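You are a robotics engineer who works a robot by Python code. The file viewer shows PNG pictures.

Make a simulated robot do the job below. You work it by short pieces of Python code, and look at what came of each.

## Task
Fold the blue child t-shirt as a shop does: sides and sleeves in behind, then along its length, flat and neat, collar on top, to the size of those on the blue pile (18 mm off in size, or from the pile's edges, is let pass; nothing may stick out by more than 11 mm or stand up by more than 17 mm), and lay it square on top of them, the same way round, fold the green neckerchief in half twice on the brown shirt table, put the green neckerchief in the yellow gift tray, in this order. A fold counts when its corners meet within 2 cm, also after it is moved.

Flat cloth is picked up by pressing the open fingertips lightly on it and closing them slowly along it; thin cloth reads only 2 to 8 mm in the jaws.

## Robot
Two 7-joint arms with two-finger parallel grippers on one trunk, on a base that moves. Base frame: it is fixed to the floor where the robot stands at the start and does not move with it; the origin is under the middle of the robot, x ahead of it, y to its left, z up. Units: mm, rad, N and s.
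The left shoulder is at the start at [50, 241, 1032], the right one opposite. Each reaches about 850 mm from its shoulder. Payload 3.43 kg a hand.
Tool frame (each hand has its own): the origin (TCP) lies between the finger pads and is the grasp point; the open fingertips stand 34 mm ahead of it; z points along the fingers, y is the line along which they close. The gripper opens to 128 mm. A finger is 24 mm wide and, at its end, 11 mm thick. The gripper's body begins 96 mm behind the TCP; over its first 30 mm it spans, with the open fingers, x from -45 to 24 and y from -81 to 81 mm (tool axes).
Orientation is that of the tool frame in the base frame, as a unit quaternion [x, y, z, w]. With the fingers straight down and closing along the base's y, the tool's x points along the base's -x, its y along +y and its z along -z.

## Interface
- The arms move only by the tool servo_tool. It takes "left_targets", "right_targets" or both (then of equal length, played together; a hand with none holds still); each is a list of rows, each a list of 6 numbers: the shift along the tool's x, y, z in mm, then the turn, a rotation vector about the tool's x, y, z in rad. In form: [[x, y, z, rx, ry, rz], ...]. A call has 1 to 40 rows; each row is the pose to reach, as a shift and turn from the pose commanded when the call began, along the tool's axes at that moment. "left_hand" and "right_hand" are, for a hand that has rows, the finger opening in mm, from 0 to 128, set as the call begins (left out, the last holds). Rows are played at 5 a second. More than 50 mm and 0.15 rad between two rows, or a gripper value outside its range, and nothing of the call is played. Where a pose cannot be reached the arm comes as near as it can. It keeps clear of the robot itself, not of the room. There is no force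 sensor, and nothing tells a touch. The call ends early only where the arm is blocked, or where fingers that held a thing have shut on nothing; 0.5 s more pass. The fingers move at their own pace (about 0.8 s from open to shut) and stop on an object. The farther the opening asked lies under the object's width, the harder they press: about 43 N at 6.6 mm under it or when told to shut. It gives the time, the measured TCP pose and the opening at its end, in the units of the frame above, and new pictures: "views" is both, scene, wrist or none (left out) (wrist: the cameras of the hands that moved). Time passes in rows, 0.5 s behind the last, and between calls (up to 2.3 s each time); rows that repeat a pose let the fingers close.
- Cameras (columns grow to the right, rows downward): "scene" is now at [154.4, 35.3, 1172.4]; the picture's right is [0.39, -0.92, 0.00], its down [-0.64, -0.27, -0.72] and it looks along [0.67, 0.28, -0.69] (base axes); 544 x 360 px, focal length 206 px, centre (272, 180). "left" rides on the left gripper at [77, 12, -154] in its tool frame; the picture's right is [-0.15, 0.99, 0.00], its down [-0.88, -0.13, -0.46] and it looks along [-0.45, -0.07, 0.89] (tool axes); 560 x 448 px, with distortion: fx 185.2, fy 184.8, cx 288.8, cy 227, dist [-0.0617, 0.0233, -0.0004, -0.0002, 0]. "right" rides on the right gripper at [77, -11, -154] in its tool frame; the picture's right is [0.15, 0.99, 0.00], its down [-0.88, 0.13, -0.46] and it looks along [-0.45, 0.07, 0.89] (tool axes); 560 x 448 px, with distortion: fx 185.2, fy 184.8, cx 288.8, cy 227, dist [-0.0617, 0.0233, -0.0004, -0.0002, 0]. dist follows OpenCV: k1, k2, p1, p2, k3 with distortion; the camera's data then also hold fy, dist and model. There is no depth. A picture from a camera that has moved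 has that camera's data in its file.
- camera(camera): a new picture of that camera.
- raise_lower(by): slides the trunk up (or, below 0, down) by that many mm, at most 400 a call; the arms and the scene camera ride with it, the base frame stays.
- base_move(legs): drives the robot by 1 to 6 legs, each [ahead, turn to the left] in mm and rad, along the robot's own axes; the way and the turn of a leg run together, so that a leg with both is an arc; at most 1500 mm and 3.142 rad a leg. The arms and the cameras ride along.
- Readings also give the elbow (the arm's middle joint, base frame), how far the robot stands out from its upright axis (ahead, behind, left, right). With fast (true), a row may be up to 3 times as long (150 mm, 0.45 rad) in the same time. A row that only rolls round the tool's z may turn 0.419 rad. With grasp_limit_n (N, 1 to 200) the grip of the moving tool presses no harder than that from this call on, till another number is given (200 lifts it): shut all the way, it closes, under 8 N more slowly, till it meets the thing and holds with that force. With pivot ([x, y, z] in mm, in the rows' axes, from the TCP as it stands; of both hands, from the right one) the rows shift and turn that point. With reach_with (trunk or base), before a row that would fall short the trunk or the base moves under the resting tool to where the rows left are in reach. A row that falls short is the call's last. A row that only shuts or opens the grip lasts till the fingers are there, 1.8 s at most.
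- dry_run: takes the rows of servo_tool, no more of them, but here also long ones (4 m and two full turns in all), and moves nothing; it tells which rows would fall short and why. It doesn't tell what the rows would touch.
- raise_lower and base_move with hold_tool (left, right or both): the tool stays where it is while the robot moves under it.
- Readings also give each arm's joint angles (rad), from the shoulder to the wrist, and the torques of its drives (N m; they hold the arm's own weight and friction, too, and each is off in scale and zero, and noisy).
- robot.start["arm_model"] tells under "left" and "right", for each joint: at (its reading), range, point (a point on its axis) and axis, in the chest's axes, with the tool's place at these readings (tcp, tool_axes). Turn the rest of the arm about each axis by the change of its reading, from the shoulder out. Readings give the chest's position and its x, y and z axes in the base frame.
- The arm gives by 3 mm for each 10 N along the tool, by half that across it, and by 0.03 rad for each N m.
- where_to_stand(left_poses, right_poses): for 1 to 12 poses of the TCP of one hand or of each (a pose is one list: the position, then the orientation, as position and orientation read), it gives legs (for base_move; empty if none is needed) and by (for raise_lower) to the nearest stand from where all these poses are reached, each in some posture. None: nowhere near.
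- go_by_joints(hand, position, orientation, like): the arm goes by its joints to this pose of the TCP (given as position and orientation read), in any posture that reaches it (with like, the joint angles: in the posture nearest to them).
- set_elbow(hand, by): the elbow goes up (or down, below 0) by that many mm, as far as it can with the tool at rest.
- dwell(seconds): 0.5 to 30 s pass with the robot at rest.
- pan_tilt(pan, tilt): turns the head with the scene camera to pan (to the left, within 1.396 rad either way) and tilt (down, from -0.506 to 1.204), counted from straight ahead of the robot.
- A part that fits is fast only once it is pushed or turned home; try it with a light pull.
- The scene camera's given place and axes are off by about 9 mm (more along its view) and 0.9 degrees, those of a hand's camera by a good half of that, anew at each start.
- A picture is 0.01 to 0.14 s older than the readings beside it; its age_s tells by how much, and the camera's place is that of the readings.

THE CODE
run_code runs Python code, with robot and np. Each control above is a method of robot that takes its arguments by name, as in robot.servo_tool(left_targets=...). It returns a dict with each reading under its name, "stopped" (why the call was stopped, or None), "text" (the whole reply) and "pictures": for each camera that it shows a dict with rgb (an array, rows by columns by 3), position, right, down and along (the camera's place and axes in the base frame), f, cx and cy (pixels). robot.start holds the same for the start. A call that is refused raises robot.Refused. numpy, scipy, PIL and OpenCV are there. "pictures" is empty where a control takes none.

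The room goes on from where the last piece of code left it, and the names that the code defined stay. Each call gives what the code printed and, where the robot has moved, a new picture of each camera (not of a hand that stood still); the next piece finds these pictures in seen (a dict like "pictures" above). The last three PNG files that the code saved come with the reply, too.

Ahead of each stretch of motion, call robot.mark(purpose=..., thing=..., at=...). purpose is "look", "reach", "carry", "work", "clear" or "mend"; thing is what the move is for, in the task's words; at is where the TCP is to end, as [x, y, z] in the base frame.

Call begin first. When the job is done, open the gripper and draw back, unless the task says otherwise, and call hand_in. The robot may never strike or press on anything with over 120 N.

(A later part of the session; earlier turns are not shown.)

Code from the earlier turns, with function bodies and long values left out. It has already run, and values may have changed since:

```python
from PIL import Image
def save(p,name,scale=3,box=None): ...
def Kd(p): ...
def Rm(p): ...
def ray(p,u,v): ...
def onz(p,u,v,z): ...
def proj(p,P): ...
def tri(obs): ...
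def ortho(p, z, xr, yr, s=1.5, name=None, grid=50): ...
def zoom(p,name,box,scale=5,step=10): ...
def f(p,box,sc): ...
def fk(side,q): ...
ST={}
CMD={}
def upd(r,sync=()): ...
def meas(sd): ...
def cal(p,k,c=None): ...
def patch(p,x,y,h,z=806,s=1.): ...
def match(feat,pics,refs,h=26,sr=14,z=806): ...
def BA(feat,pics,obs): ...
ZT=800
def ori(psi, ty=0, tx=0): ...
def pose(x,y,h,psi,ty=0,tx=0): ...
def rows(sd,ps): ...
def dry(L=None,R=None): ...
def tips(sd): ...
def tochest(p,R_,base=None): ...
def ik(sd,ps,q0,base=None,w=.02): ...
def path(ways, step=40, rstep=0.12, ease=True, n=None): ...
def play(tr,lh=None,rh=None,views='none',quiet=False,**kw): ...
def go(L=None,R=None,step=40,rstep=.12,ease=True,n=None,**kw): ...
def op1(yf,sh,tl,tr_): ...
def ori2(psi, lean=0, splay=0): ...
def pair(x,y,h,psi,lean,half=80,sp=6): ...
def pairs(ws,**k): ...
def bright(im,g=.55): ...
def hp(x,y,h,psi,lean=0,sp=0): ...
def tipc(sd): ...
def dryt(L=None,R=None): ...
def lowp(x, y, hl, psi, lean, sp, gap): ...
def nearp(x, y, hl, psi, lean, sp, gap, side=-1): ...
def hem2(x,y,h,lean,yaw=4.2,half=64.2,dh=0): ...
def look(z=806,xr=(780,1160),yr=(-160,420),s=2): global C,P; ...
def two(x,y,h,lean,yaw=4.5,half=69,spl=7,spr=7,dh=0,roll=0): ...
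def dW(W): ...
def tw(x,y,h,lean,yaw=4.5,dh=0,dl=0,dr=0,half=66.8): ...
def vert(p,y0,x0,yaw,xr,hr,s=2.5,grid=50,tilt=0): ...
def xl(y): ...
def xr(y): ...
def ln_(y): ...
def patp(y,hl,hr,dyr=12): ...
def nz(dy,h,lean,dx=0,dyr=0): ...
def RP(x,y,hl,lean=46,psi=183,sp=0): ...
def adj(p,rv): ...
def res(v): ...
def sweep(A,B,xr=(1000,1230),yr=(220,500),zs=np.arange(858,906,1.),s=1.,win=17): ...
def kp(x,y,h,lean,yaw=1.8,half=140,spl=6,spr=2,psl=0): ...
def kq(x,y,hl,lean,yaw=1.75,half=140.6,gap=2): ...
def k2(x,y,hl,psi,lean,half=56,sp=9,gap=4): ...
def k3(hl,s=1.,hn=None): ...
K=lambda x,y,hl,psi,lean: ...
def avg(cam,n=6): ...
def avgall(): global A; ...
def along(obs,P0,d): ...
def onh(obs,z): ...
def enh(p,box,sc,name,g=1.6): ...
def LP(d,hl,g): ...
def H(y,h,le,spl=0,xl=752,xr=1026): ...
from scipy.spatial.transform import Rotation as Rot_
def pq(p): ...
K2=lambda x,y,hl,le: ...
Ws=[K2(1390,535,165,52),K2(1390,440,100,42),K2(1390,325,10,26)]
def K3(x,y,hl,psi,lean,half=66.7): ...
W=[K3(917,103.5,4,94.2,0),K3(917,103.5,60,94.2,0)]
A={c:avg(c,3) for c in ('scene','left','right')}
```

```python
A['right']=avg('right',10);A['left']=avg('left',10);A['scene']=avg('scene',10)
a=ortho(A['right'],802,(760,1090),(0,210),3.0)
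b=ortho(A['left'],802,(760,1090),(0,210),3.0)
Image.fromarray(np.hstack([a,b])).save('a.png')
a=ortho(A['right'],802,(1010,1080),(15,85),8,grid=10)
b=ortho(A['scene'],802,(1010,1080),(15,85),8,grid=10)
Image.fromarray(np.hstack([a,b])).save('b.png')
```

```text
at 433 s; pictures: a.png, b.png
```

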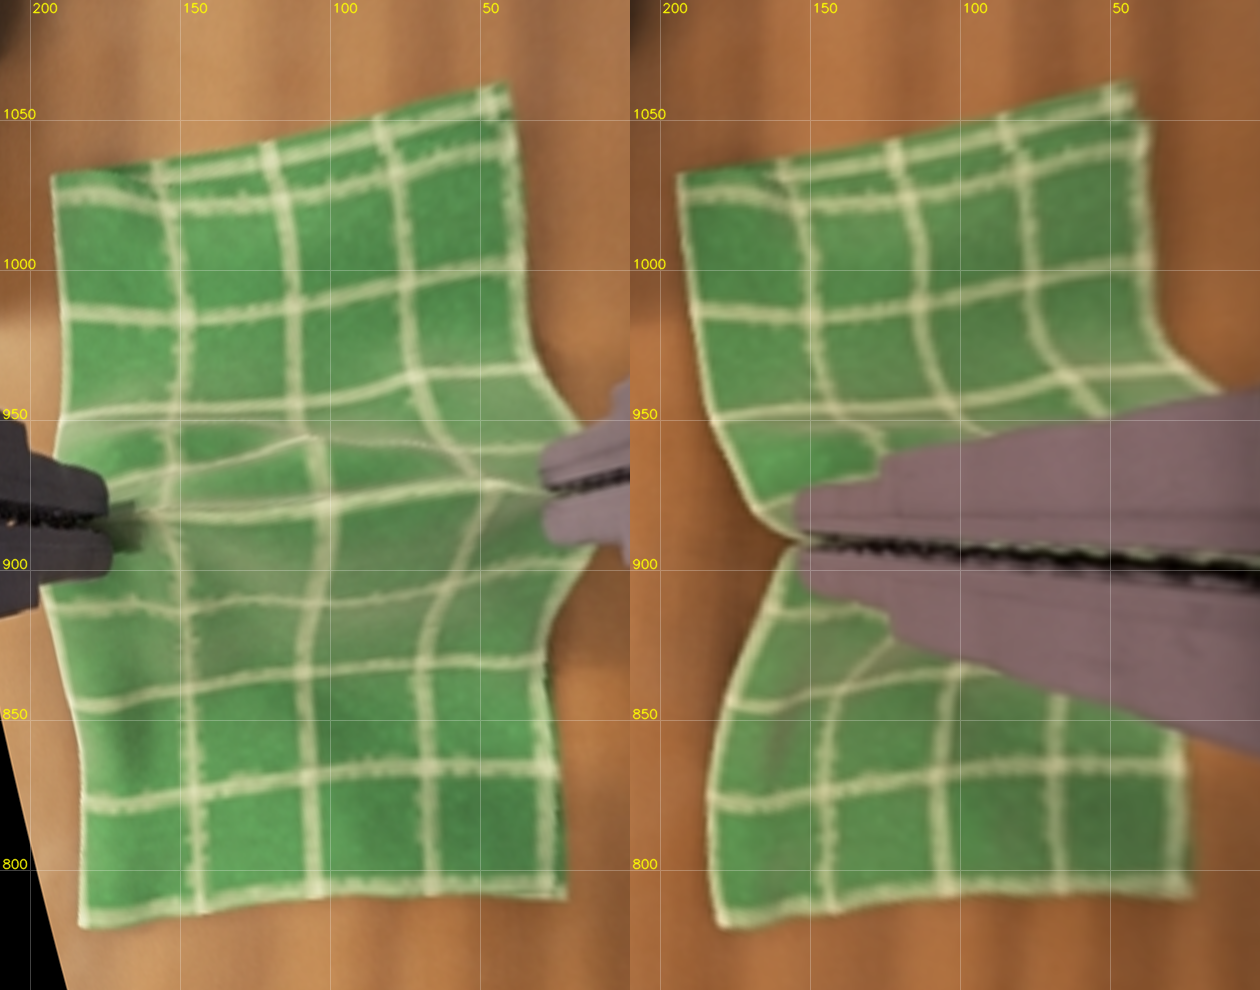

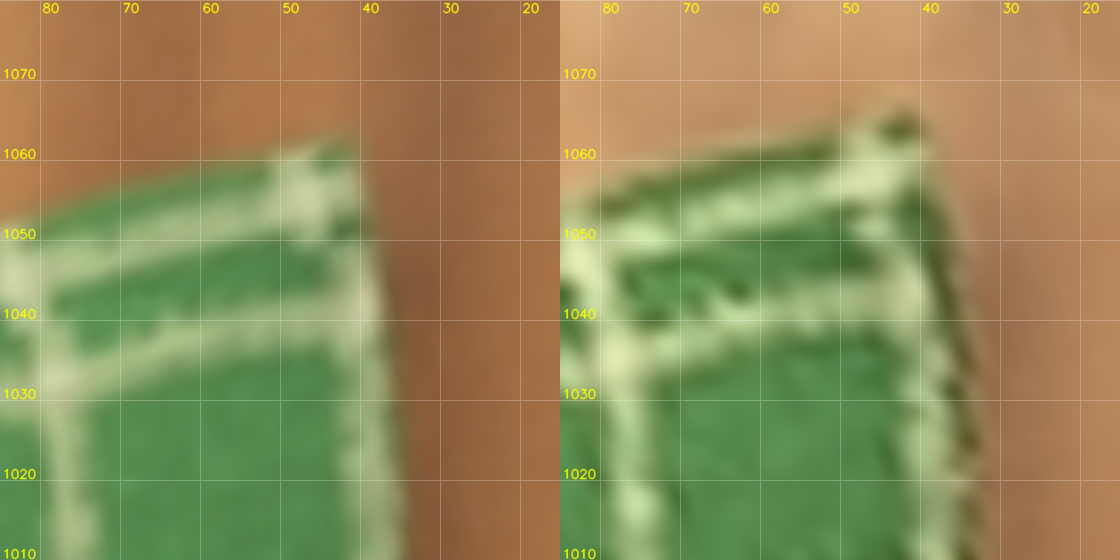

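```python
S0=robot.start['pictures']['scene']
s0=lambda u,v:(S0,u/2.2-.5,v/2.2-.5)
for k,(u,v) in {'leg near-right':(710,714),'leg near-left':(478,604),'chair wheel L':(905,255),'chair wheel front':(948,312),'chair wheel R':(1003,304),'desk leg':(1035,312),'desk leg2':(1055,316),'floor at wall':(1150,268),'floor at wall2':(890,226),'white leg':(168,405)}.items():
    print(k,onz(*s0(u,v),0).round(0))
print('crossbar',[onz(*s0(*p),z).round(0) for p in ((470,572),(715,680)) for z in (120,180)])
print('pink',[onz(*s0(1150,360),z).round(0) for z in (0,200,400)])
print(robot.start['text'][:1500])
save(A['right'],'a.png',2);save(A['left'],'b.png',2)
```

```text
leg near-right [463. -94.   0.]
leg near-left [467. 499.   0.]
chair wheel L [2988. -615.    0.]
chair wheel front [2435. -764.    0.]
chair wheel R [ 2613. -1014.     0.]
desk leg [ 2590. -1137.     0.]
desk leg2 [ 2587. -1213.     0.]
floor at wall [ 3326. -1806.     0.]
floor at wall2 [3378. -554.    0.]
white leg [ 635. 1951.    0.]
crossbar [array([491., 512., 120.]), array([472., 484., 180.]), array([493., -77., 120.]), array([473., -71., 180.])]
pink [array([ 2353., -1480.,     0.]), array([ 1978., -1222.,   200.]), array([1603., -963.,  400.])]
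t: 0.0
left_position: [423.2, 401.6, 1102.3]
left_orientation: [-0.001, 1.0, 0.0, 0.0]
left_finger_gap: 127.9
left_joint angles: [-0.339, 2.37, 0.604, 1.304, 2.281, -1.848, 0.222]
left_joint torques: [12.12, 4.72, 2.89, -2.77, 0.09, 0.03, 0.01]
left_elbow: [142.0, 449.0, 1244.0]
right_position: [304.7, -15.1, 1121.4]
right_orientation: [0.0, 1.0, 0.001, 0.0]
right_finger_gap: 127.9
right_joint angles: [2.621, 0.229, -1.759, 1.513, -0.559, 1.719, -1.88]
right_joint torques: [6.96, 2.39, 4.27, -4.86, 0.04, 0.04, 0.02]
right_elbow: [205.0, -292.0, 1296.0]
trunk travel left (down, up): [-203.0, 198.0]
robot x, y, heading: [-0.7, -0.5, -0.005]
stands out: [470.0, 280.0, 520.0, 350.0]
chest position: [0.0, 0.0, 1031.7]
chest axes: [[1.0, 0.0, 0.0], [0.0, 1.0, 0.0], [0.0, 0.0, 1.0]]
head pan, tilt: [0.396, 0.764]
at 433 s; pictures: a.png, b.png
```

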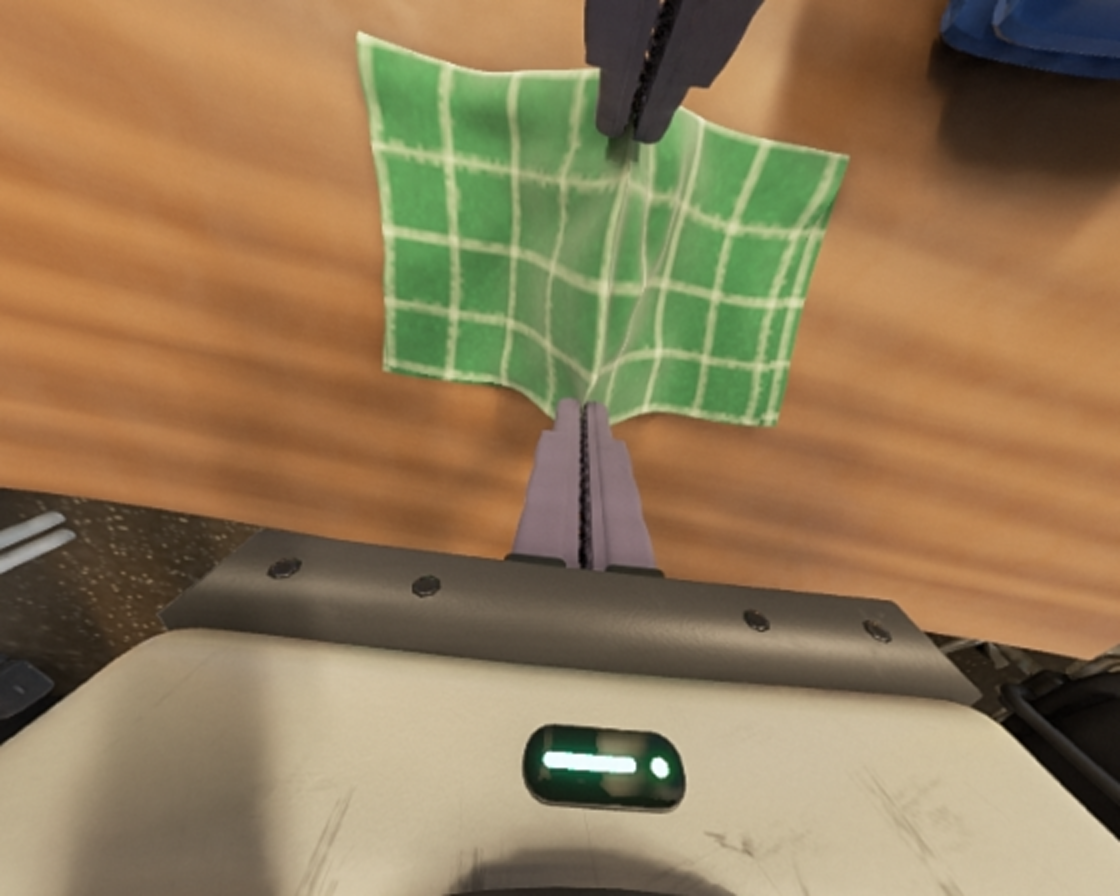

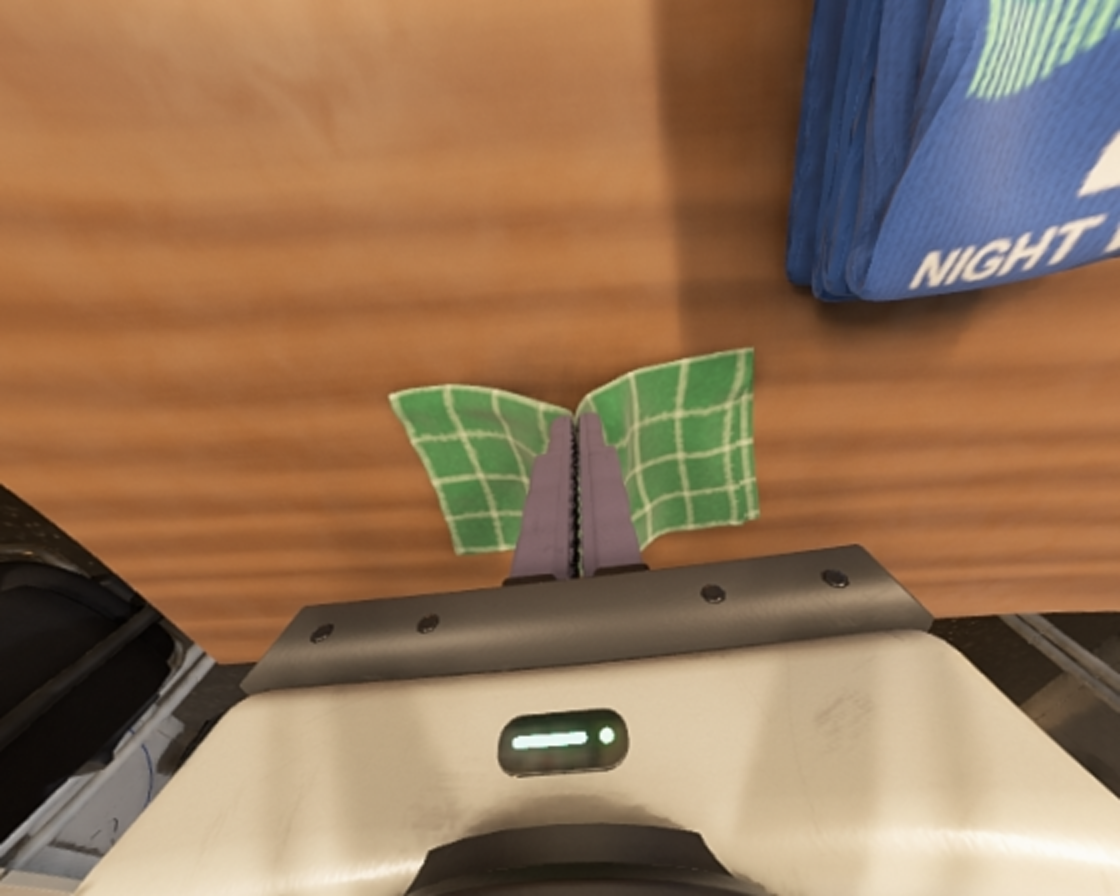

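```python
CUR=(937.1,-310.1,1.569)
def Rz(a):c,s=np.cos(a),np.sin(a);return np.array([[c,-s,0],[s,c,0],[0,0,1]])
def asif(p,cand,dz=0):
    Q=Rz(CUR[2]-np.radians(cand[2]))
    return Q@(p[0]-np.array([cand[0],cand[1],0]))+np.array([CUR[0],CUR[1],-dz]),Q@p[1]
def TW(l0,l1): return [(1390,480,205,180,l0*.6),(1390,555,195,180,l0),(1390,555,165,180,l0),(1390,470,122,180,(l0+l1)/2),(1390,380,55,180,l1),(1390,322,24,180,l1)]
import re
def short(t):
    return 'OK' if 'every row' in t else ' | '.join(m[0]+' '+m[1]+' '+m[2][:34] for m in re.findall(r'(left|right) hand would fall short: row ([\d, ]+) \(row \d+: ([^;]+)',t)) or t[:100]
for cand in [(1900,100,135),(1900,150,150),(1940,100,150),(1940,200,150),(1900,150,165),(1900,250,165),(1860,150,180),(1860,250,180),(1860,50,165),(1860,50,180)]:
    for dz in (0,-100):
        out=[]
        for l0,l1 in ((40,42),(30,30)):
            W=[K3(917,103.5,180,94.2,0)]+[tuple(asif(p,cand,dz) for p in K3(*w)) for w in TW(l0,l1)]
            out.append(short(dW(W)))
        print(cand,dz,out)
```

```text
(1900, 100, 135) 0 ["right 2, 3, 5, 6, 7 the arm would meet the robot's bod", "right 2, 3, 5, 6, 7 the arm would meet the robot's bod"]
(1900, 100, 135) -100 ["right 2, 3, 4, 5, 6, 7 the arm would meet the robot's bod", "left 2, 3, 4 the arm is stretched | right 2, 3, 4, 5, 6, 7 the arm would meet the robot's bod"]
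(1900, 150, 150) 0 ["right 6, 7 the arm would meet the robot's bod", "left 2, 3, 4 the arm is stretched | right 7 the arm would meet the robot's bod"]
(1900, 150, 150) -100 ["left 2, 3 the arm is stretched | right 6, 7 the arm would meet the robot's bod", 'left 2, 3, 4 the arm is stretched | right 2, 3, 7 the arm would meet the other arm']
(1940, 100, 150) 0 ['left 2, 3, 4, 5 the arm is stretched | right 2, 6, 7 the arm would meet the other arm', 'left 2, 3, 4, 5 the arm is stretched | right 2, 3, 5, 7 the arm would meet the other arm']
(1940, 100, 150) -100 ['left 2, 3, 4, 5 the arm is stretched | right 2, 3, 4, 5, 6, 7 the arm would meet the other arm', "left 2, 3, 4, 5, 6 the arm would meet the robot's bod | right 2, 3, 4, 5, 7 the arm would meet the other arm"]
(1940, 200, 150) 0 ["right 5, 6, 7 the arm would meet the robot's bod", "left 2, 3, 4 the arm is stretched | right 6, 7 the arm would meet the robot's bod"]
(1940, 200, 150) -100 ["left 2, 3 the arm is stretched | right 2, 5, 6, 7 the arm would meet the robot's bod", 'left 2, 3, 4 the arm is stretched | right 2, 3, 5, 6, 7 the arm would meet the other arm']
(1900, 150, 165) 0 ["left 2, 3, 4, 5 the arm would meet the robot's bod", "left 2, 3, 4, 5, 6 the arm would meet the robot's bod"]
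(1900, 150, 165) -100 ["left 2, 3, 4, 5 the arm would meet the robot's bod | right 2, 3 the arm would meet the other arm", 'left 2, 3, 4, 5, 6 the arm is stretched | right 2, 3 the arm would meet the other arm']
(1900, 250, 165) 0 ["right 6, 7 the arm would meet the robot's bod", "left 2, 3, 4 the arm is stretched | right 7 the arm would meet the robot's bod"]
(1900, 250, 165) -100 ["left 2, 3 the arm would meet the robot's bod | right 6, 7 the arm would meet the robot's bod", 'left 2, 3, 4 the arm is stretched | right 2, 7 the arm would meet the other arm']
(1860, 150, 180) 0 ["left 2, 3, 4, 5, 6 the arm would meet the robot's bod", "left 2, 3, 4, 5, 6 the arm would meet the robot's bod"]
(1860, 150, 180) -100 ["left 2, 3, 4, 5, 6 the arm would meet the robot's bod", "left 2, 3, 4, 5, 6 the arm would meet the robot's bod"]
(1860, 250, 180) 0 ["left 2, 3, 4, 5 the arm would meet the robot's bod", "left 2, 3, 4, 5 the arm would meet the robot's bod"]
(1860, 250, 180) -100 ["left 2, 3, 4, 5 the arm would meet the robot's bod", "left 2, 3, 4, 5 the arm would meet the robot's bod"]
(1860, 50, 165) 0 ["left 2, 3, 4, 5, 6 the arm would meet the robot's bod", "left 2, 3, 4, 5, 6 the arm would meet the robot's bod"]
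(1860, 50, 165) -100 ["left 2, 3, 4, 5, 6 the arm would meet the robot's bod", "left 2, 3, 4, 5, 6 the arm would meet the robot's bod"]
(1860, 50, 180) 0 ["left 2, 3, 4, 5, 6, 7 the arm would meet the robot's bod", "left 2, 3, 4, 5, 6, 7 the arm would meet the robot's bod"]
(1860, 50, 180) -100 ["left 2, 3, 4, 5, 6, 7 the arm would meet the robot's bod", "left 2, 3, 4, 5, 6, 7 the arm would meet the robot's bod"]
at 433 s; pictures: scene
```

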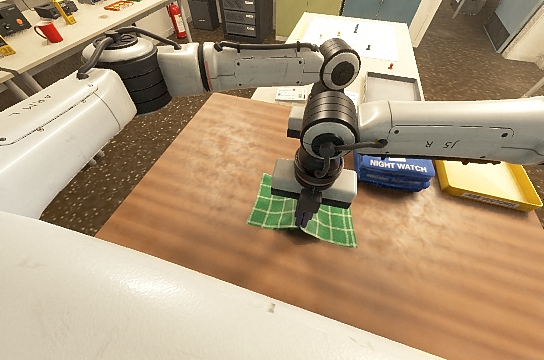

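```python
K=lambda *w:K3(*w,half=67.7)
WB=[(915,104,135,94.2,0),(910,112,182,104,0),(905,140,190,128,3),(900,190,190,155,10),(898,250,188,176,22),(898,310,180,180,38),(898,338,166,180,46)]
WC=[(898,330,140,180,48),(898,282,124,180,48),(898,232,90,180,46),(898,185,50,180,44),(898,155,24,180,42)]
t=dW([K(*w) for w in WB+WC]);print(t)
if 'every row' in t:
    Wp=[K(*w) for w in WB]
    robot.mark(purpose='work',thing='green neckerchief',at=[966,314,ZT+198])
    r=go([a for a,b in Wp],[b for a,b in Wp],step=26,rstep=.1)
    print(ST['left_elbow'],ST['right_elbow'])
```

```text
every row is in reach
left t 438.0 tips [831.2 337.8 176. ] err [ 1.  -0.2  0.1] rot 0.003 gap 2.7 q [1.593, 0.579, -1.592, 1.756, 0.845, -1.218, -0.279] tq [20.06, -0.67, 5.01, -0.59]
right t 438.0 tips [966.  337.6 175.2] err [ 0.1 -0.4 -0.2] rot 0.005 gap 2.0 q [1.709, 0.278, -1.74, 1.585, -2.248, 1.279, -0.103] tq [13.05, 0.86, 8.65, -1.06]
[543.0, 11.0, 1167.0] [1245.0, 40.0, 1199.0]
at 438 s; pictures: scene, right, left
```

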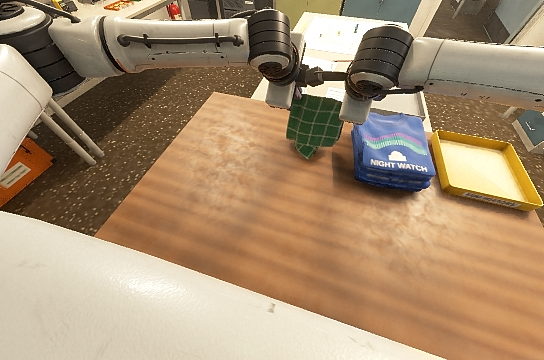

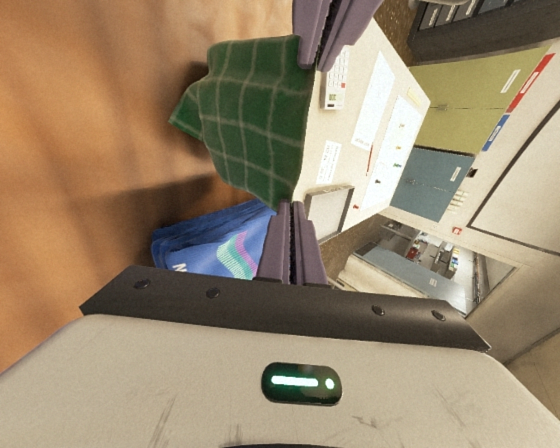

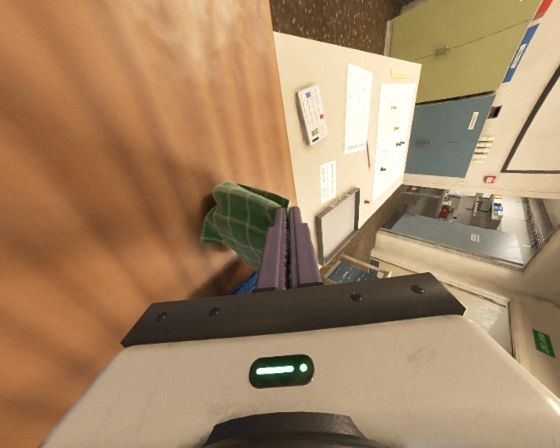

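```python
A={c:avg(c,4) for c in ('scene','left','right')}
enh(A['scene'],(270,70,390,190),8,'a.png',.8);enh(A['left'],(200,130,340,290),6,'b.png',1.0);enh(A['right'],(190,20,370,260),4.3,'c.png',1.0)
```

```text
at 439 s; pictures: a.png, b.png, c.png
```

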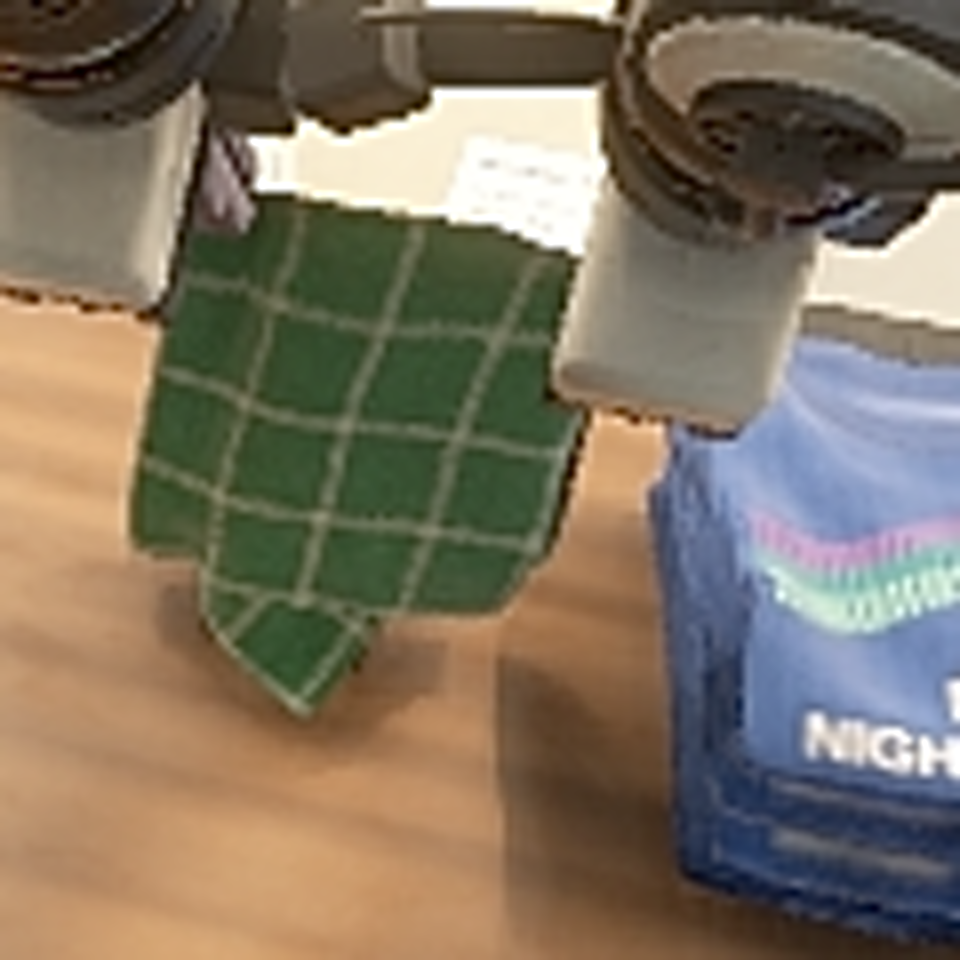

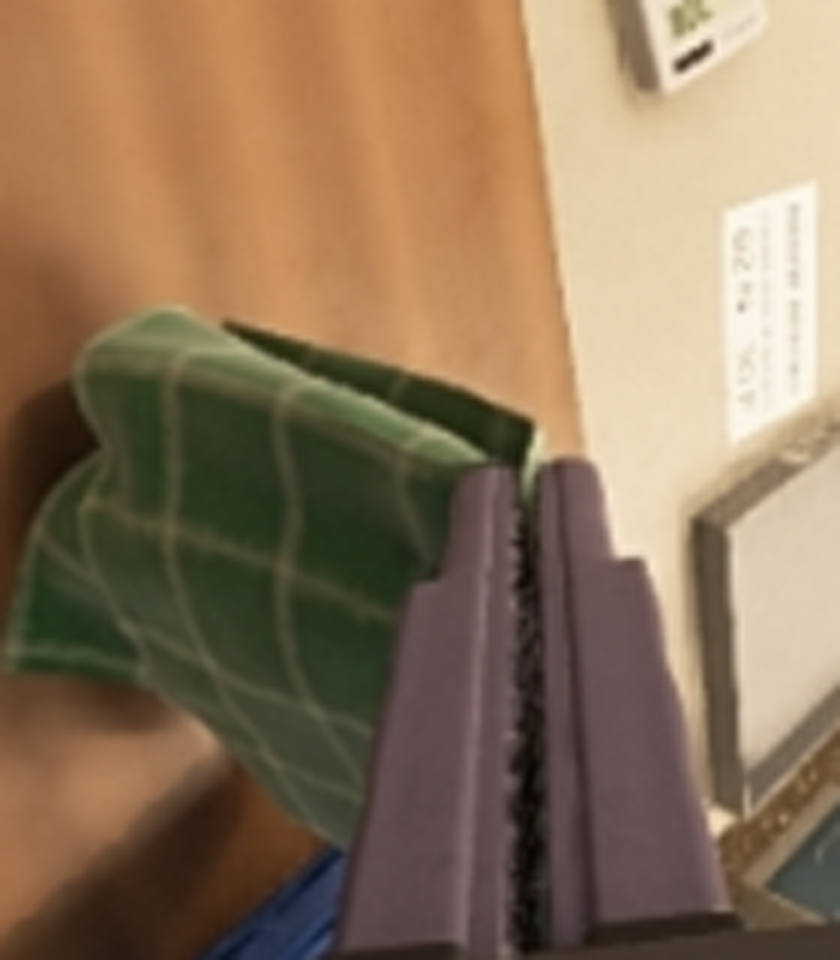

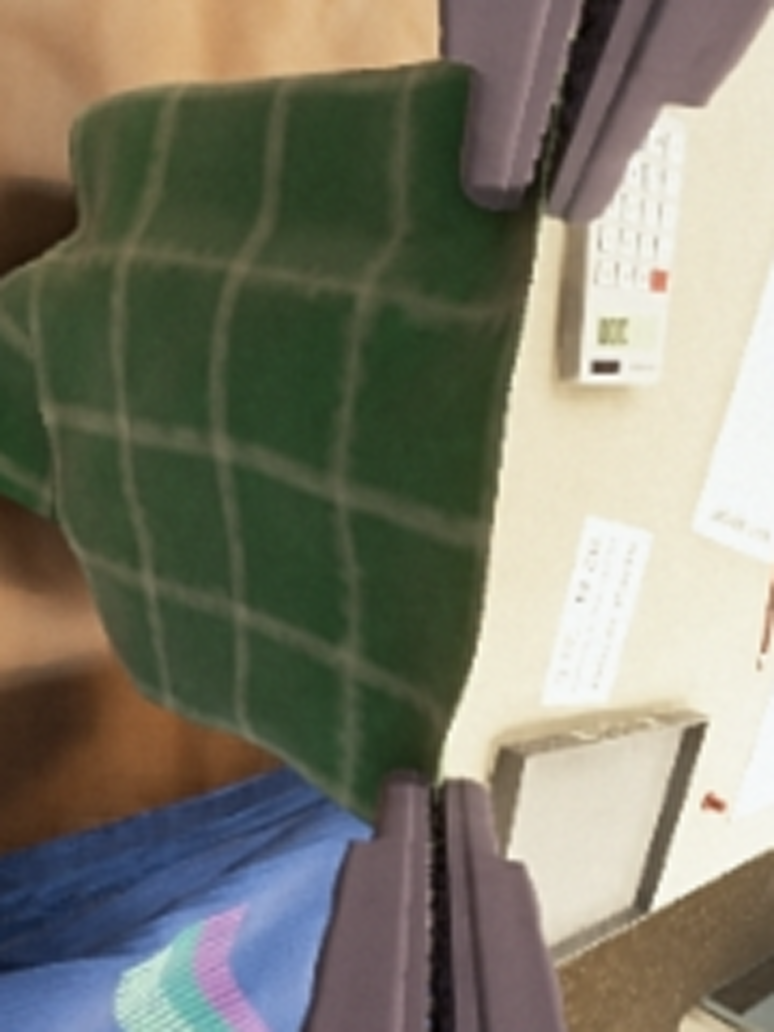

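```python
avgall()
save(A['scene'],'a.png',4,(170,30,450,250))
save(A['left'],'b.png',2)
save(A['right'],'c.png',2)
```

```text
at 439 s; pictures: a.png, b.png, c.png
```

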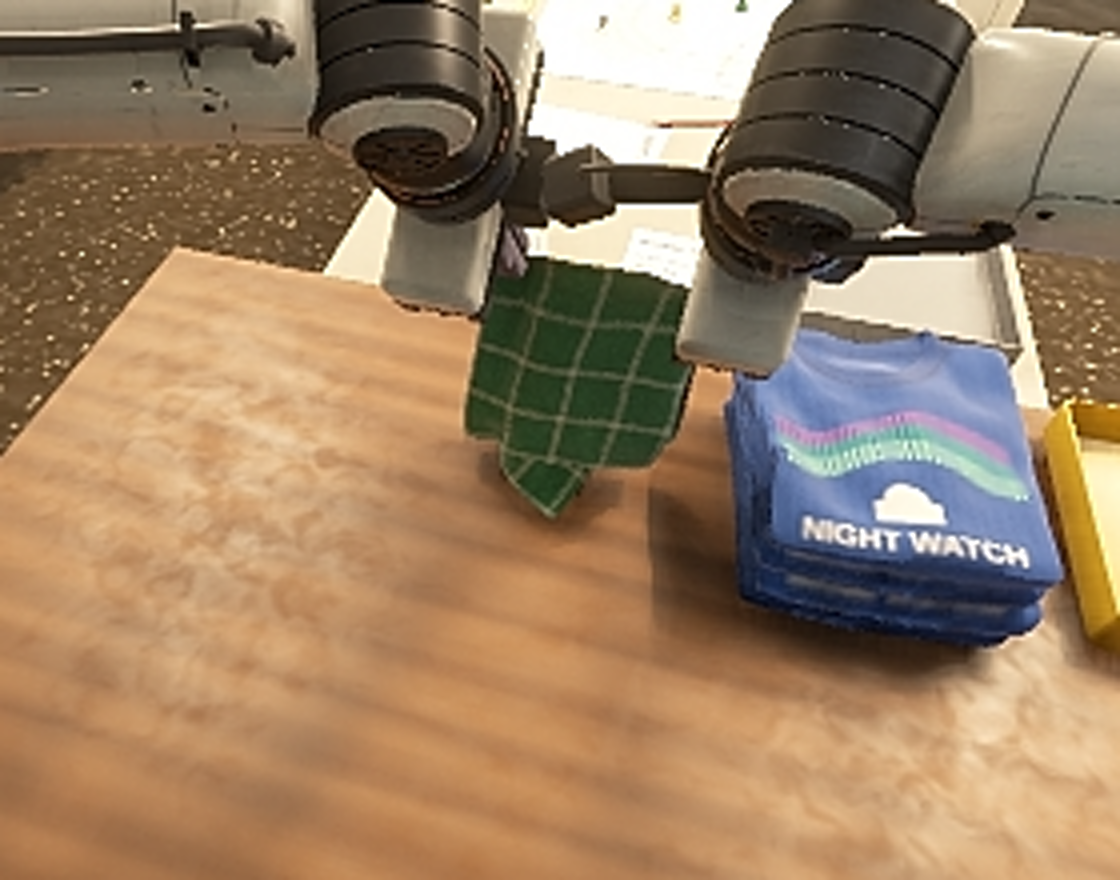

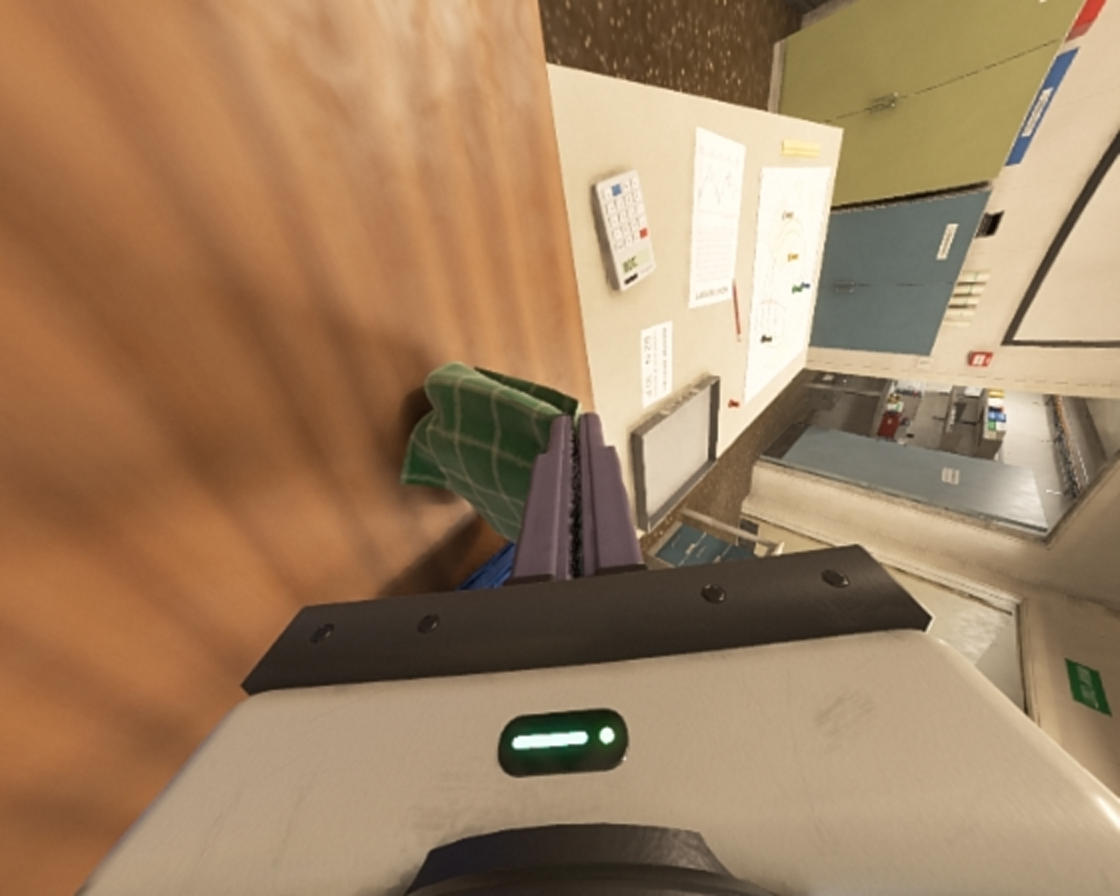

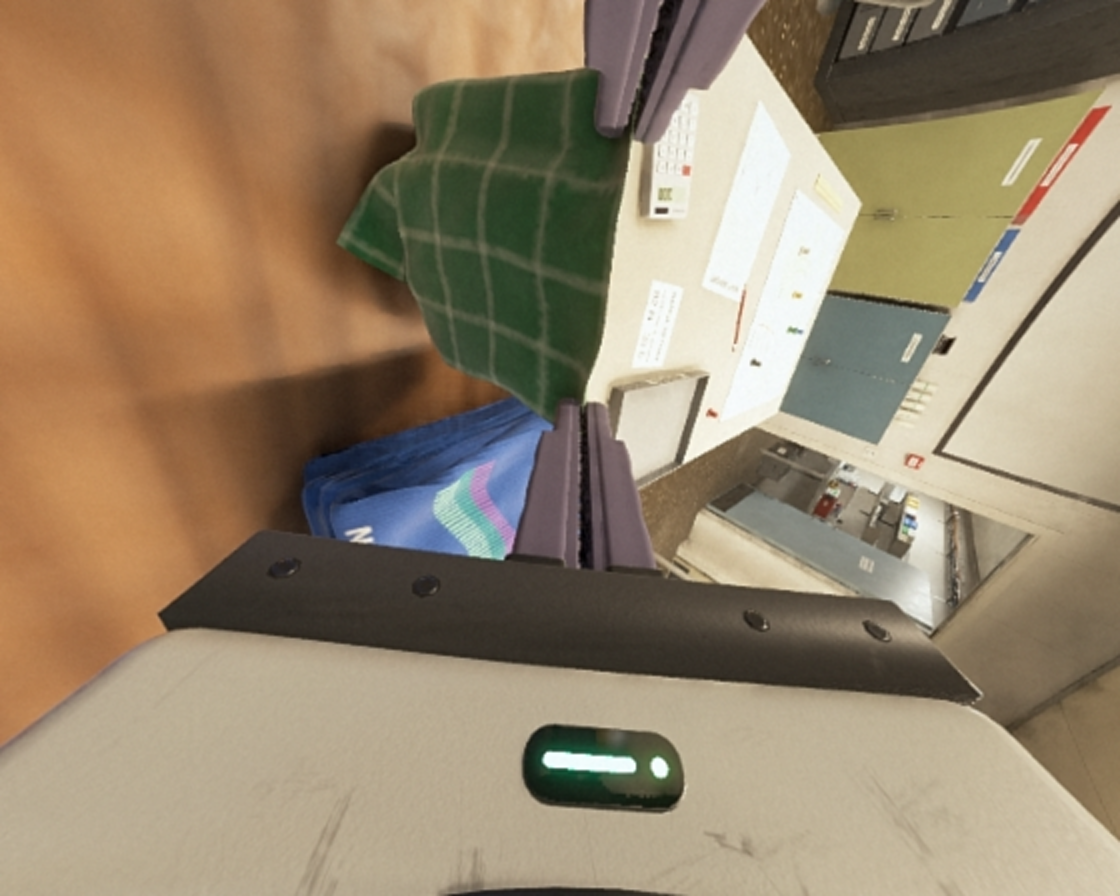

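```python
names=[]
for k,v in list(globals().items()):
    if isinstance(v,dict) and 'rgb' in v: names.append((k,np.round(v['position']).tolist(),np.round(v['along'],2).tolist()))
    elif isinstance(v,dict) and 'scene' in v and isinstance(v['scene'],dict) and 'rgb' in v['scene']: names.append((k+"['scene']",np.round(v['scene']['position']).tolist(),np.round(v['scene']['along'],2).tolist()))
    elif isinstance(v,dict) and 'pictures' in v and isinstance(v['pictures'],dict) and 'scene' in v['pictures']: names.append((k+"['pictures']['scene']",np.round(v['pictures']['scene']['position']).tolist(),np.round(v['pictures']['scene']['along'],2).tolist()))
for n in names: print(n)
print(CUR)
save(robot.start['pictures']['scene'],'a.png',2)
save(robot.start['pictures']['right'],'b.png',2)
```

```text
("seen['scene']", [914.0, -163.0, 1286.0], [-0.17, 0.56, -0.81])
("s['pictures']['scene']", [154.0, 35.0, 1172.0], [0.67, 0.28, -0.69])
("p['scene']", [914.0, -164.0, 1286.0], [-0.17, 0.56, -0.81])
("P0['scene']", [154.0, 35.0, 1172.0], [0.67, 0.28, -0.69])
("P1['scene']", [987.0, -357.0, 1302.0], [0.4, 0.59, -0.7])
('P1b', [987.0, -357.0, 1302.0], [0.4, 0.59, -0.7])
("A['scene']", [914.0, -167.0, 1285.0], [-0.16, 0.56, -0.81])
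("C['scene']", [914.0, -167.0, 1286.0], [-0.16, 0.56, -0.81])
('_', [1145.0, 219.0, 1105.0], [0.34, 0.45, -0.82])
("P2['scene']", [987.0, -164.0, 1302.0], [0.39, 0.6, -0.7])
('ref', [524.0, 37.0, 1386.0], [0.07, 0.45, -0.89])
("P3['scene']", [914.0, -163.0, 1286.0], [-0.17, 0.56, -0.81])
("P4['scene']", [914.0, -163.0, 1287.0], [-0.17, 0.56, -0.81])
("P5['scene']", [914.0, -163.0, 1286.0], [-0.17, 0.56, -0.81])
("P7['scene']", [914.0, -163.0, 1285.0], [-0.17, 0.56, -0.81])
("P8['scene']", [914.0, -163.0, 1287.0], [-0.17, 0.56, -0.81])
("P9['scene']", [914.0, -163.0, 1286.0], [-0.17, 0.56, -0.81])
("P10['scene']", [914.0, -164.0, 1286.0], [-0.17, 0.56, -0.81])
("P11['scene']", [914.0, -163.0, 1287.0], [-0.17, 0.56, -0.81])
("P12['scene']", [914.0, -163.0, 1286.0], [-0.17, 0.56, -0.81])
("P13['scene']", [914.0, -163.0, 1287.0], [-0.17, 0.56, -0.81])
("P14['scene']", [914.0, -163.0, 1286.0], [-0.17, 0.56, -0.81])
("P15['scene']", [914.0, -164.0, 1286.0], [-0.17, 0.56, -0.81])
("P16['scene']", [914.0, -163.0, 1286.0], [-0.17, 0.56, -0.81])
("P17['scene']", [914.0, -163.0, 1286.0], [-0.17, 0.56, -0.81])
("P19['scene']", [914.0, -164.0, 1286.0], [-0.17, 0.56, -0.81])
("P20['scene']", [914.0, -164.0, 1287.0], [-0.17, 0.56, -0.81])
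("P21['scene']", [914.0, -163.0, 1287.0], [-0.17, 0.56, -0.81])
("P22['scene']", [914.0, -164.0, 1287.0], [-0.17, 0.56, -0.81])
("P['scene']", [914.0, -163.0, 1286.0], [-0.17, 0.56, -0.81])
("C0['scene']", [914.0, -167.0, 1286.0], [-0.16, 0.56, -0.81])
("CA['scene']", [914.0, -167.0, 1287.0], [-0.16, 0.56, -0.81])
("CB['scene']", [914.0, -167.0, 1286.0], [-0.16, 0.56, -0.81])
("CD['scene']", [914.0, -167.0, 1286.0], [-0.16, 0.56, -0.81])
("CE['scene']", [914.0, -167.0, 1286.0], [-0.16, 0.56, -0.81])
("CF['scene']", [914.0, -167.0, 1286.0], [-0.16, 0.56, -0.81])
('S0', [154.0, 35.0, 1172.0], [0.67, 0.28, -0.69])
(937.1, -310.1, 1.569)
at 439 s; pictures: a.png, b.png
```

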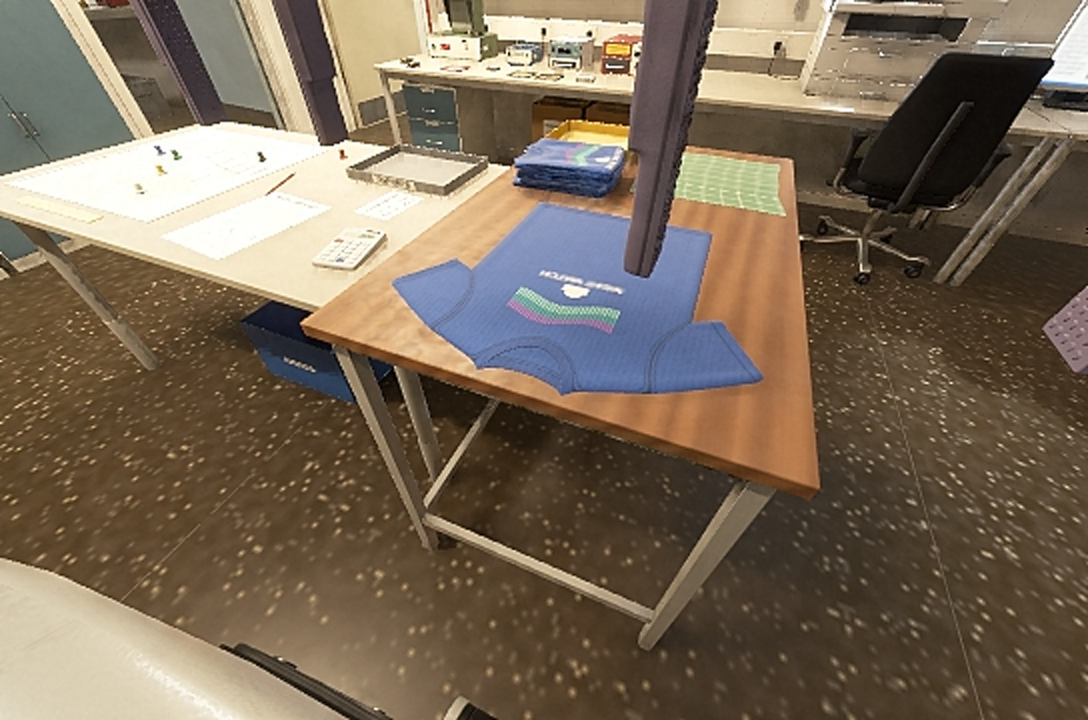

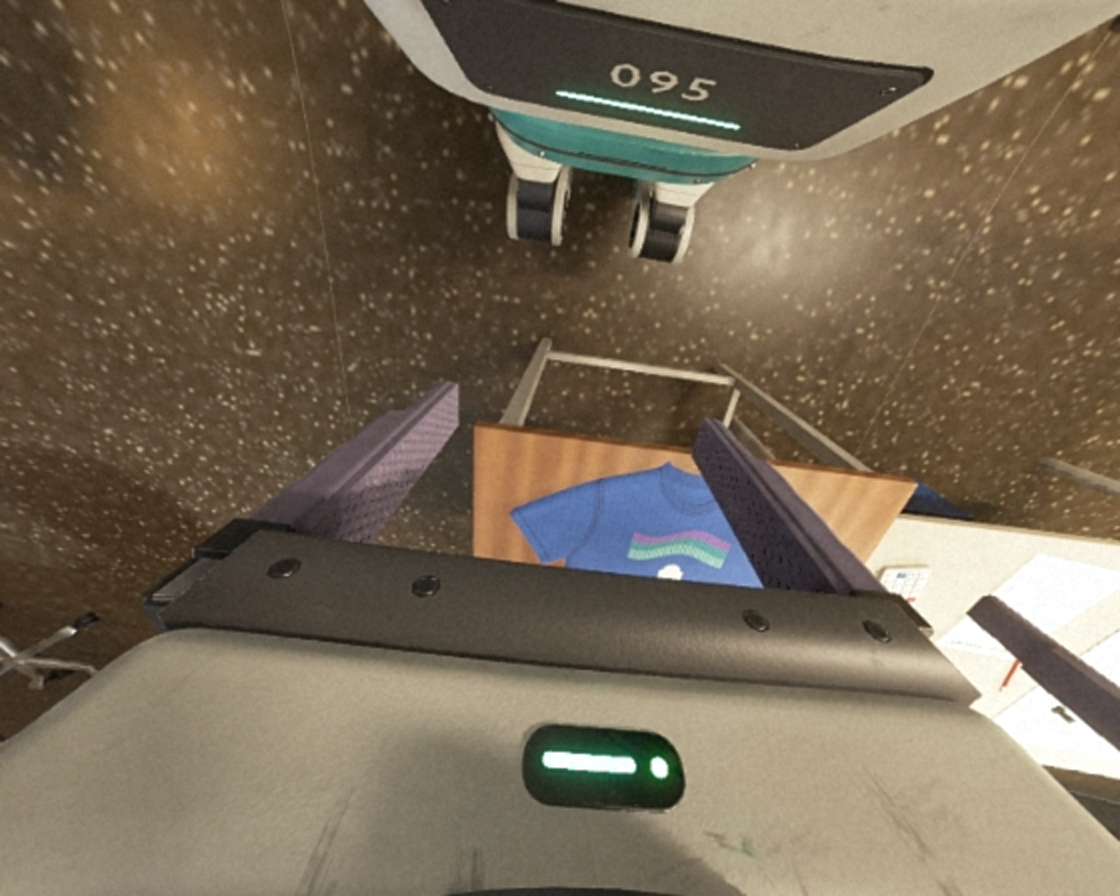

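```python
pr=robot.start['pictures']['right']
print(pr['position'],pr['along'])
print('chair',onz(pr,45,312,50),onz(pr,5,330,100))
a=ortho(pr,0,(0,2400),(-1800,200),.35,None,200)
b=ortho(robot.start['pictures']['scene'],0,(0,2400),(-1800,200),.35,None,200)
Image.fromarray(np.hstack([a,b])).save('a.png')
```

```text
[ 227.   -26.9 1274.9] [ 0.4498  0.0679 -0.8906]
chair [ 2161.6538 -2218.1331    50.    ] [ 2377.8248 -2556.0165   100.    ]
at 439 s; pictures: a.png
```

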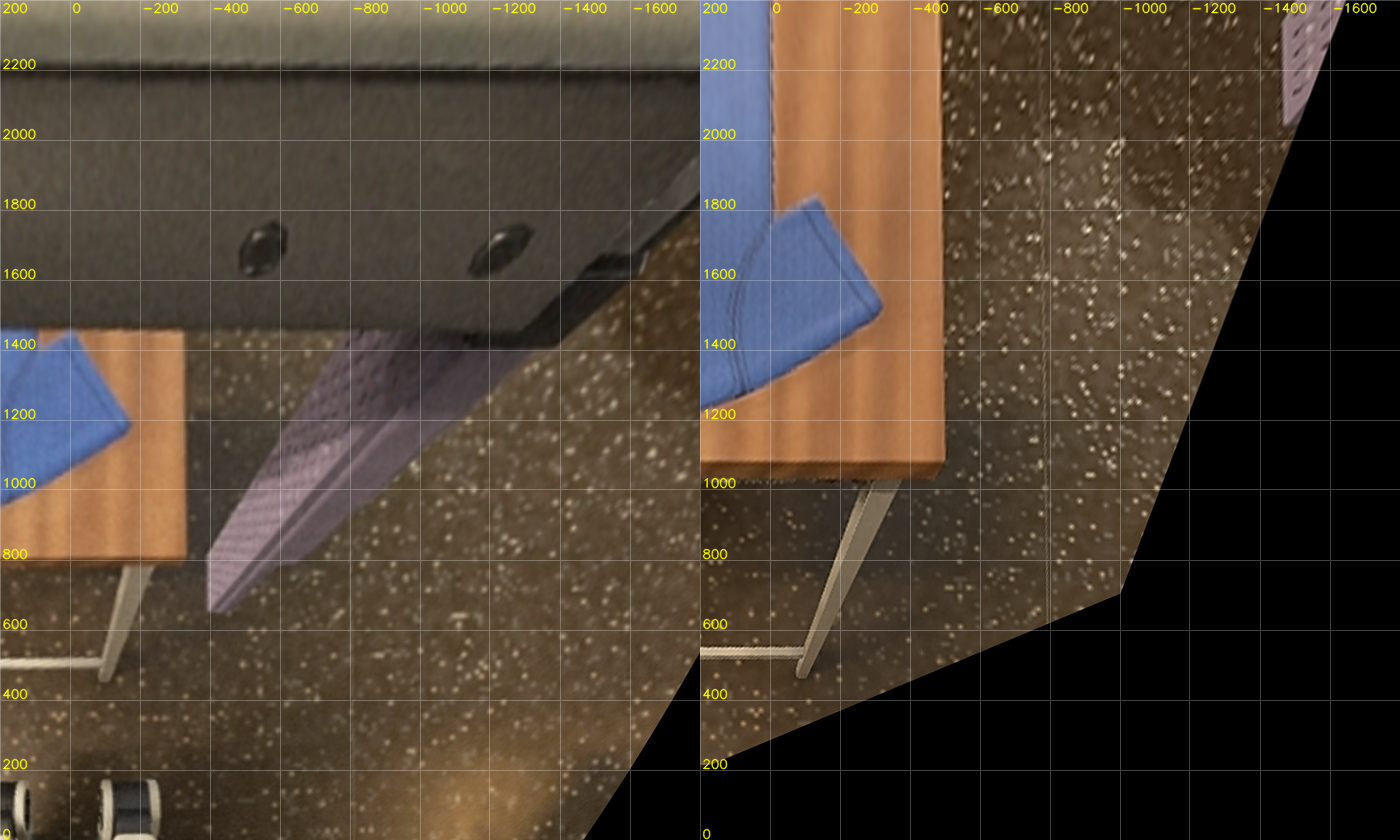

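```python
def Ke(x,y,hl,psi,lean,half=67.7): return K3(x,y,hl,psi,lean,half)
ye=-135-25+14+67.7   # pair centre so that F1 overhangs by 25
print(ye)
for by in (-570,-610,-650,-690):
    cand=(937.1,by,89.9)
    y0=338+(by+310)
    W=[(898,y0,235,180,44),(940,y0*.6+ye*.4,235,210,22),(1000,y0*.2+ye*.8,230,245,-5),(1045,ye,205,270,-25),(1035,ye,150,270,-32),(990,ye,125,270,-38),(940,ye,88,270,-42),(895,ye,48,270,-42),(865,ye,12,270,-42)]
    Wp=[tuple(asif(p,cand) for p in Ke(*w)) for w in W]
    print(by,'lay',short(dW(Wp)))
    Lend=Wp[-1][0]
    ex=[(Lend,asif(hp(900,-20,70,255,-20,0),cand)),(Lend,asif(hp(990,-150,90,210,30,0),cand)),(Lend,asif(hp(1012,-190,20,180,65,0),cand)),(Lend,asif(hp(1012,-141,2,180,65,0),cand))]
    print(by,'clamp',short(dW(Wp+ex)))
    ex2=[(asif(hp(865,-120,90,300,-30,25),cand),asif(hp(1010,-120,90,180,50,0),cand)),(asif(hp(865,-60,220,360,-10,50),cand),asif(hp(1010,-60,220,180,35,0),cand))]
    print(by,'hang',short(dW(Wp+ex+ex2)))
```

```text
-78.3
-570 lay right 6, 7, 8, 9 the arm would meet the robot's bod
-570 clamp right 6, 7, 8, 9, 10, 11, 12, 13 the arm would meet the robot's bod
-570 hang right 6, 7, 8, 9, 10, 11, 12, 13 the arm would meet the robot's bod
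-610 lay right 4, 5, 6, 7, 8, 9 the arm is stretched
-610 clamp right 4, 5, 6, 7, 8, 9, 10, 11 the arm is stretched
-610 hang right 4, 5, 6, 7, 8, 9, 10, 11 the arm is stretched
-650 lay right 3, 4, 5, 6, 7, 8, 9 the arm is stretched
-650 clamp right 3, 4, 5, 6, 7, 8, 9, 10, 11 the arm is stretched
-650 hang right 3, 4, 5, 6, 7, 8, 9, 10, 11 the arm is stretched
-690 lay left 4, 5, 6 the arm would meet the other arm | right 3, 4, 5, 6, 7, 8, 9 the arm is stretched
-690 clamp left 4, 5, 6 the arm would meet the other arm | right 3, 4, 5, 6, 7, 8, 9, 10, 11 the arm is stretched
-690 hang left 4, 5, 6, 15 the arm would meet the other arm | right 3, 4, 5, 6, 7, 8, 9, 10, 11 the arm is stretched
at 439 s; pictures: scene
```

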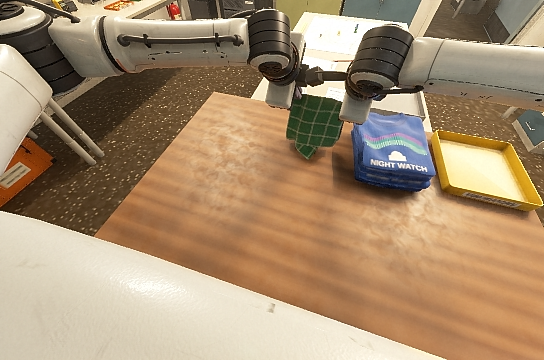

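```python
def K4(x,y,h,psi,lL,lR,half=67.7,spL=-4,spR=0):
    a=np.radians(psi);d=np.array([np.cos(a),np.sin(a)])*half
    return lowp(x+d[0],y+d[1],h,psi,lL,spL,4),lowp(x-d[0],y-d[1],h,psi,lR,spR,4)
for by in (-520,-570,-610,-650):
  cand=(937.1,by,89.9);y0=338+(by+310)
  for lL,lR,xc in ((-20,10,900),(-20,25,900),(0,25,920),(-30,0,940)):
    W=[(898,y0,235,180,44,44),(940,y0*.6+ye*.4,235,210,22,35),(xc+120,y0*.2+ye*.8,230,245,lL/2,lR),(xc+180,ye,205,270,lL,lR),(xc+170,ye,150,270,lL,lR),(xc+125,ye,125,270,lL,lR),(xc+75,ye,88,270,lL,lR),(xc+30,ye,48,270,lL,lR),(xc,ye,8,270,lL,lR)]
    Wp=[tuple(asif(p,cand) for p in K4(*w)) for w in W]
    print(by,'-x',lL,lR,xc,short(dW(Wp)))
  for lL,lR,xc in ((15,30,990),(25,40,990),(0,20,990)):
    W=[(898,y0,235,180,44,44),(880,y0*.6+ye*.4,235,210,30,40),(xc-150,y0*.2+ye*.8,230,245,lL,lR),(xc-180,ye,205,270,lL,lR),(xc-170,ye,150,270,lL,lR),(xc-125,ye,125,270,lL,lR),(xc-75,ye,88,270,lL,lR),(xc-30,ye,48,270,lL,lR),(xc,ye,8,270,lL,lR)]
    Wp=[tuple(asif(p,cand) for p in K4(*w)) for w in W]
    print(by,'+x',lL,lR,xc,short(dW(Wp)))
```

```text
-520 -x -20 10 900 OK
-520 -x -20 25 900 OK
-520 -x 0 25 920 OK
-520 -x -30 0 940 OK
-520 +x 15 30 990 OK
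-520 +x 25 40 990 left 9 the arm would meet the robot's bod
-520 +x 0 20 990 OK
-570 -x -20 10 900 OK
-570 -x -20 25 900 OK
-570 -x 0 25 920 left 4 the arm would meet the robot's bod
-570 -x -30 0 940 OK
-570 +x 15 30 990 OK
-570 +x 25 40 990 left 9 the arm would meet the robot's bod
-570 +x 0 20 990 OK
-610 -x -20 10 900 OK
-610 -x -20 25 900 OK
-610 -x 0 25 920 left 4, 5 the arm would meet the robot's bod
-610 -x -30 0 940 OK
-610 +x 15 30 990 OK
-610 +x 25 40 990 left 9 the arm would meet the robot's bod
-610 +x 0 20 990 right 4, 5 the arm would meet the robot's bod
-650 -x -20 10 900 right 8, 9 joint 4 at its end (1 is at the sh
-650 -x -20 25 900 right 9 joint 4 at its end (1 is at the sh
-650 -x 0 25 920 left 4, 5 the arm would meet the robot's bod | right 9 the arm is stretched
-650 -x -30 0 940 right 3, 4, 8, 9 the arm is stretched
-650 +x 15 30 990 right 4, 5, 6 the arm is stretched
-650 +x 25 40 990 left 8, 9 the arm would meet the robot's bod | right 4, 5, 9 the arm is stretched
-650 +x 0 20 990 right 4, 5, 6, 7 the arm is stretched
at 439 s; pictures: scene
```

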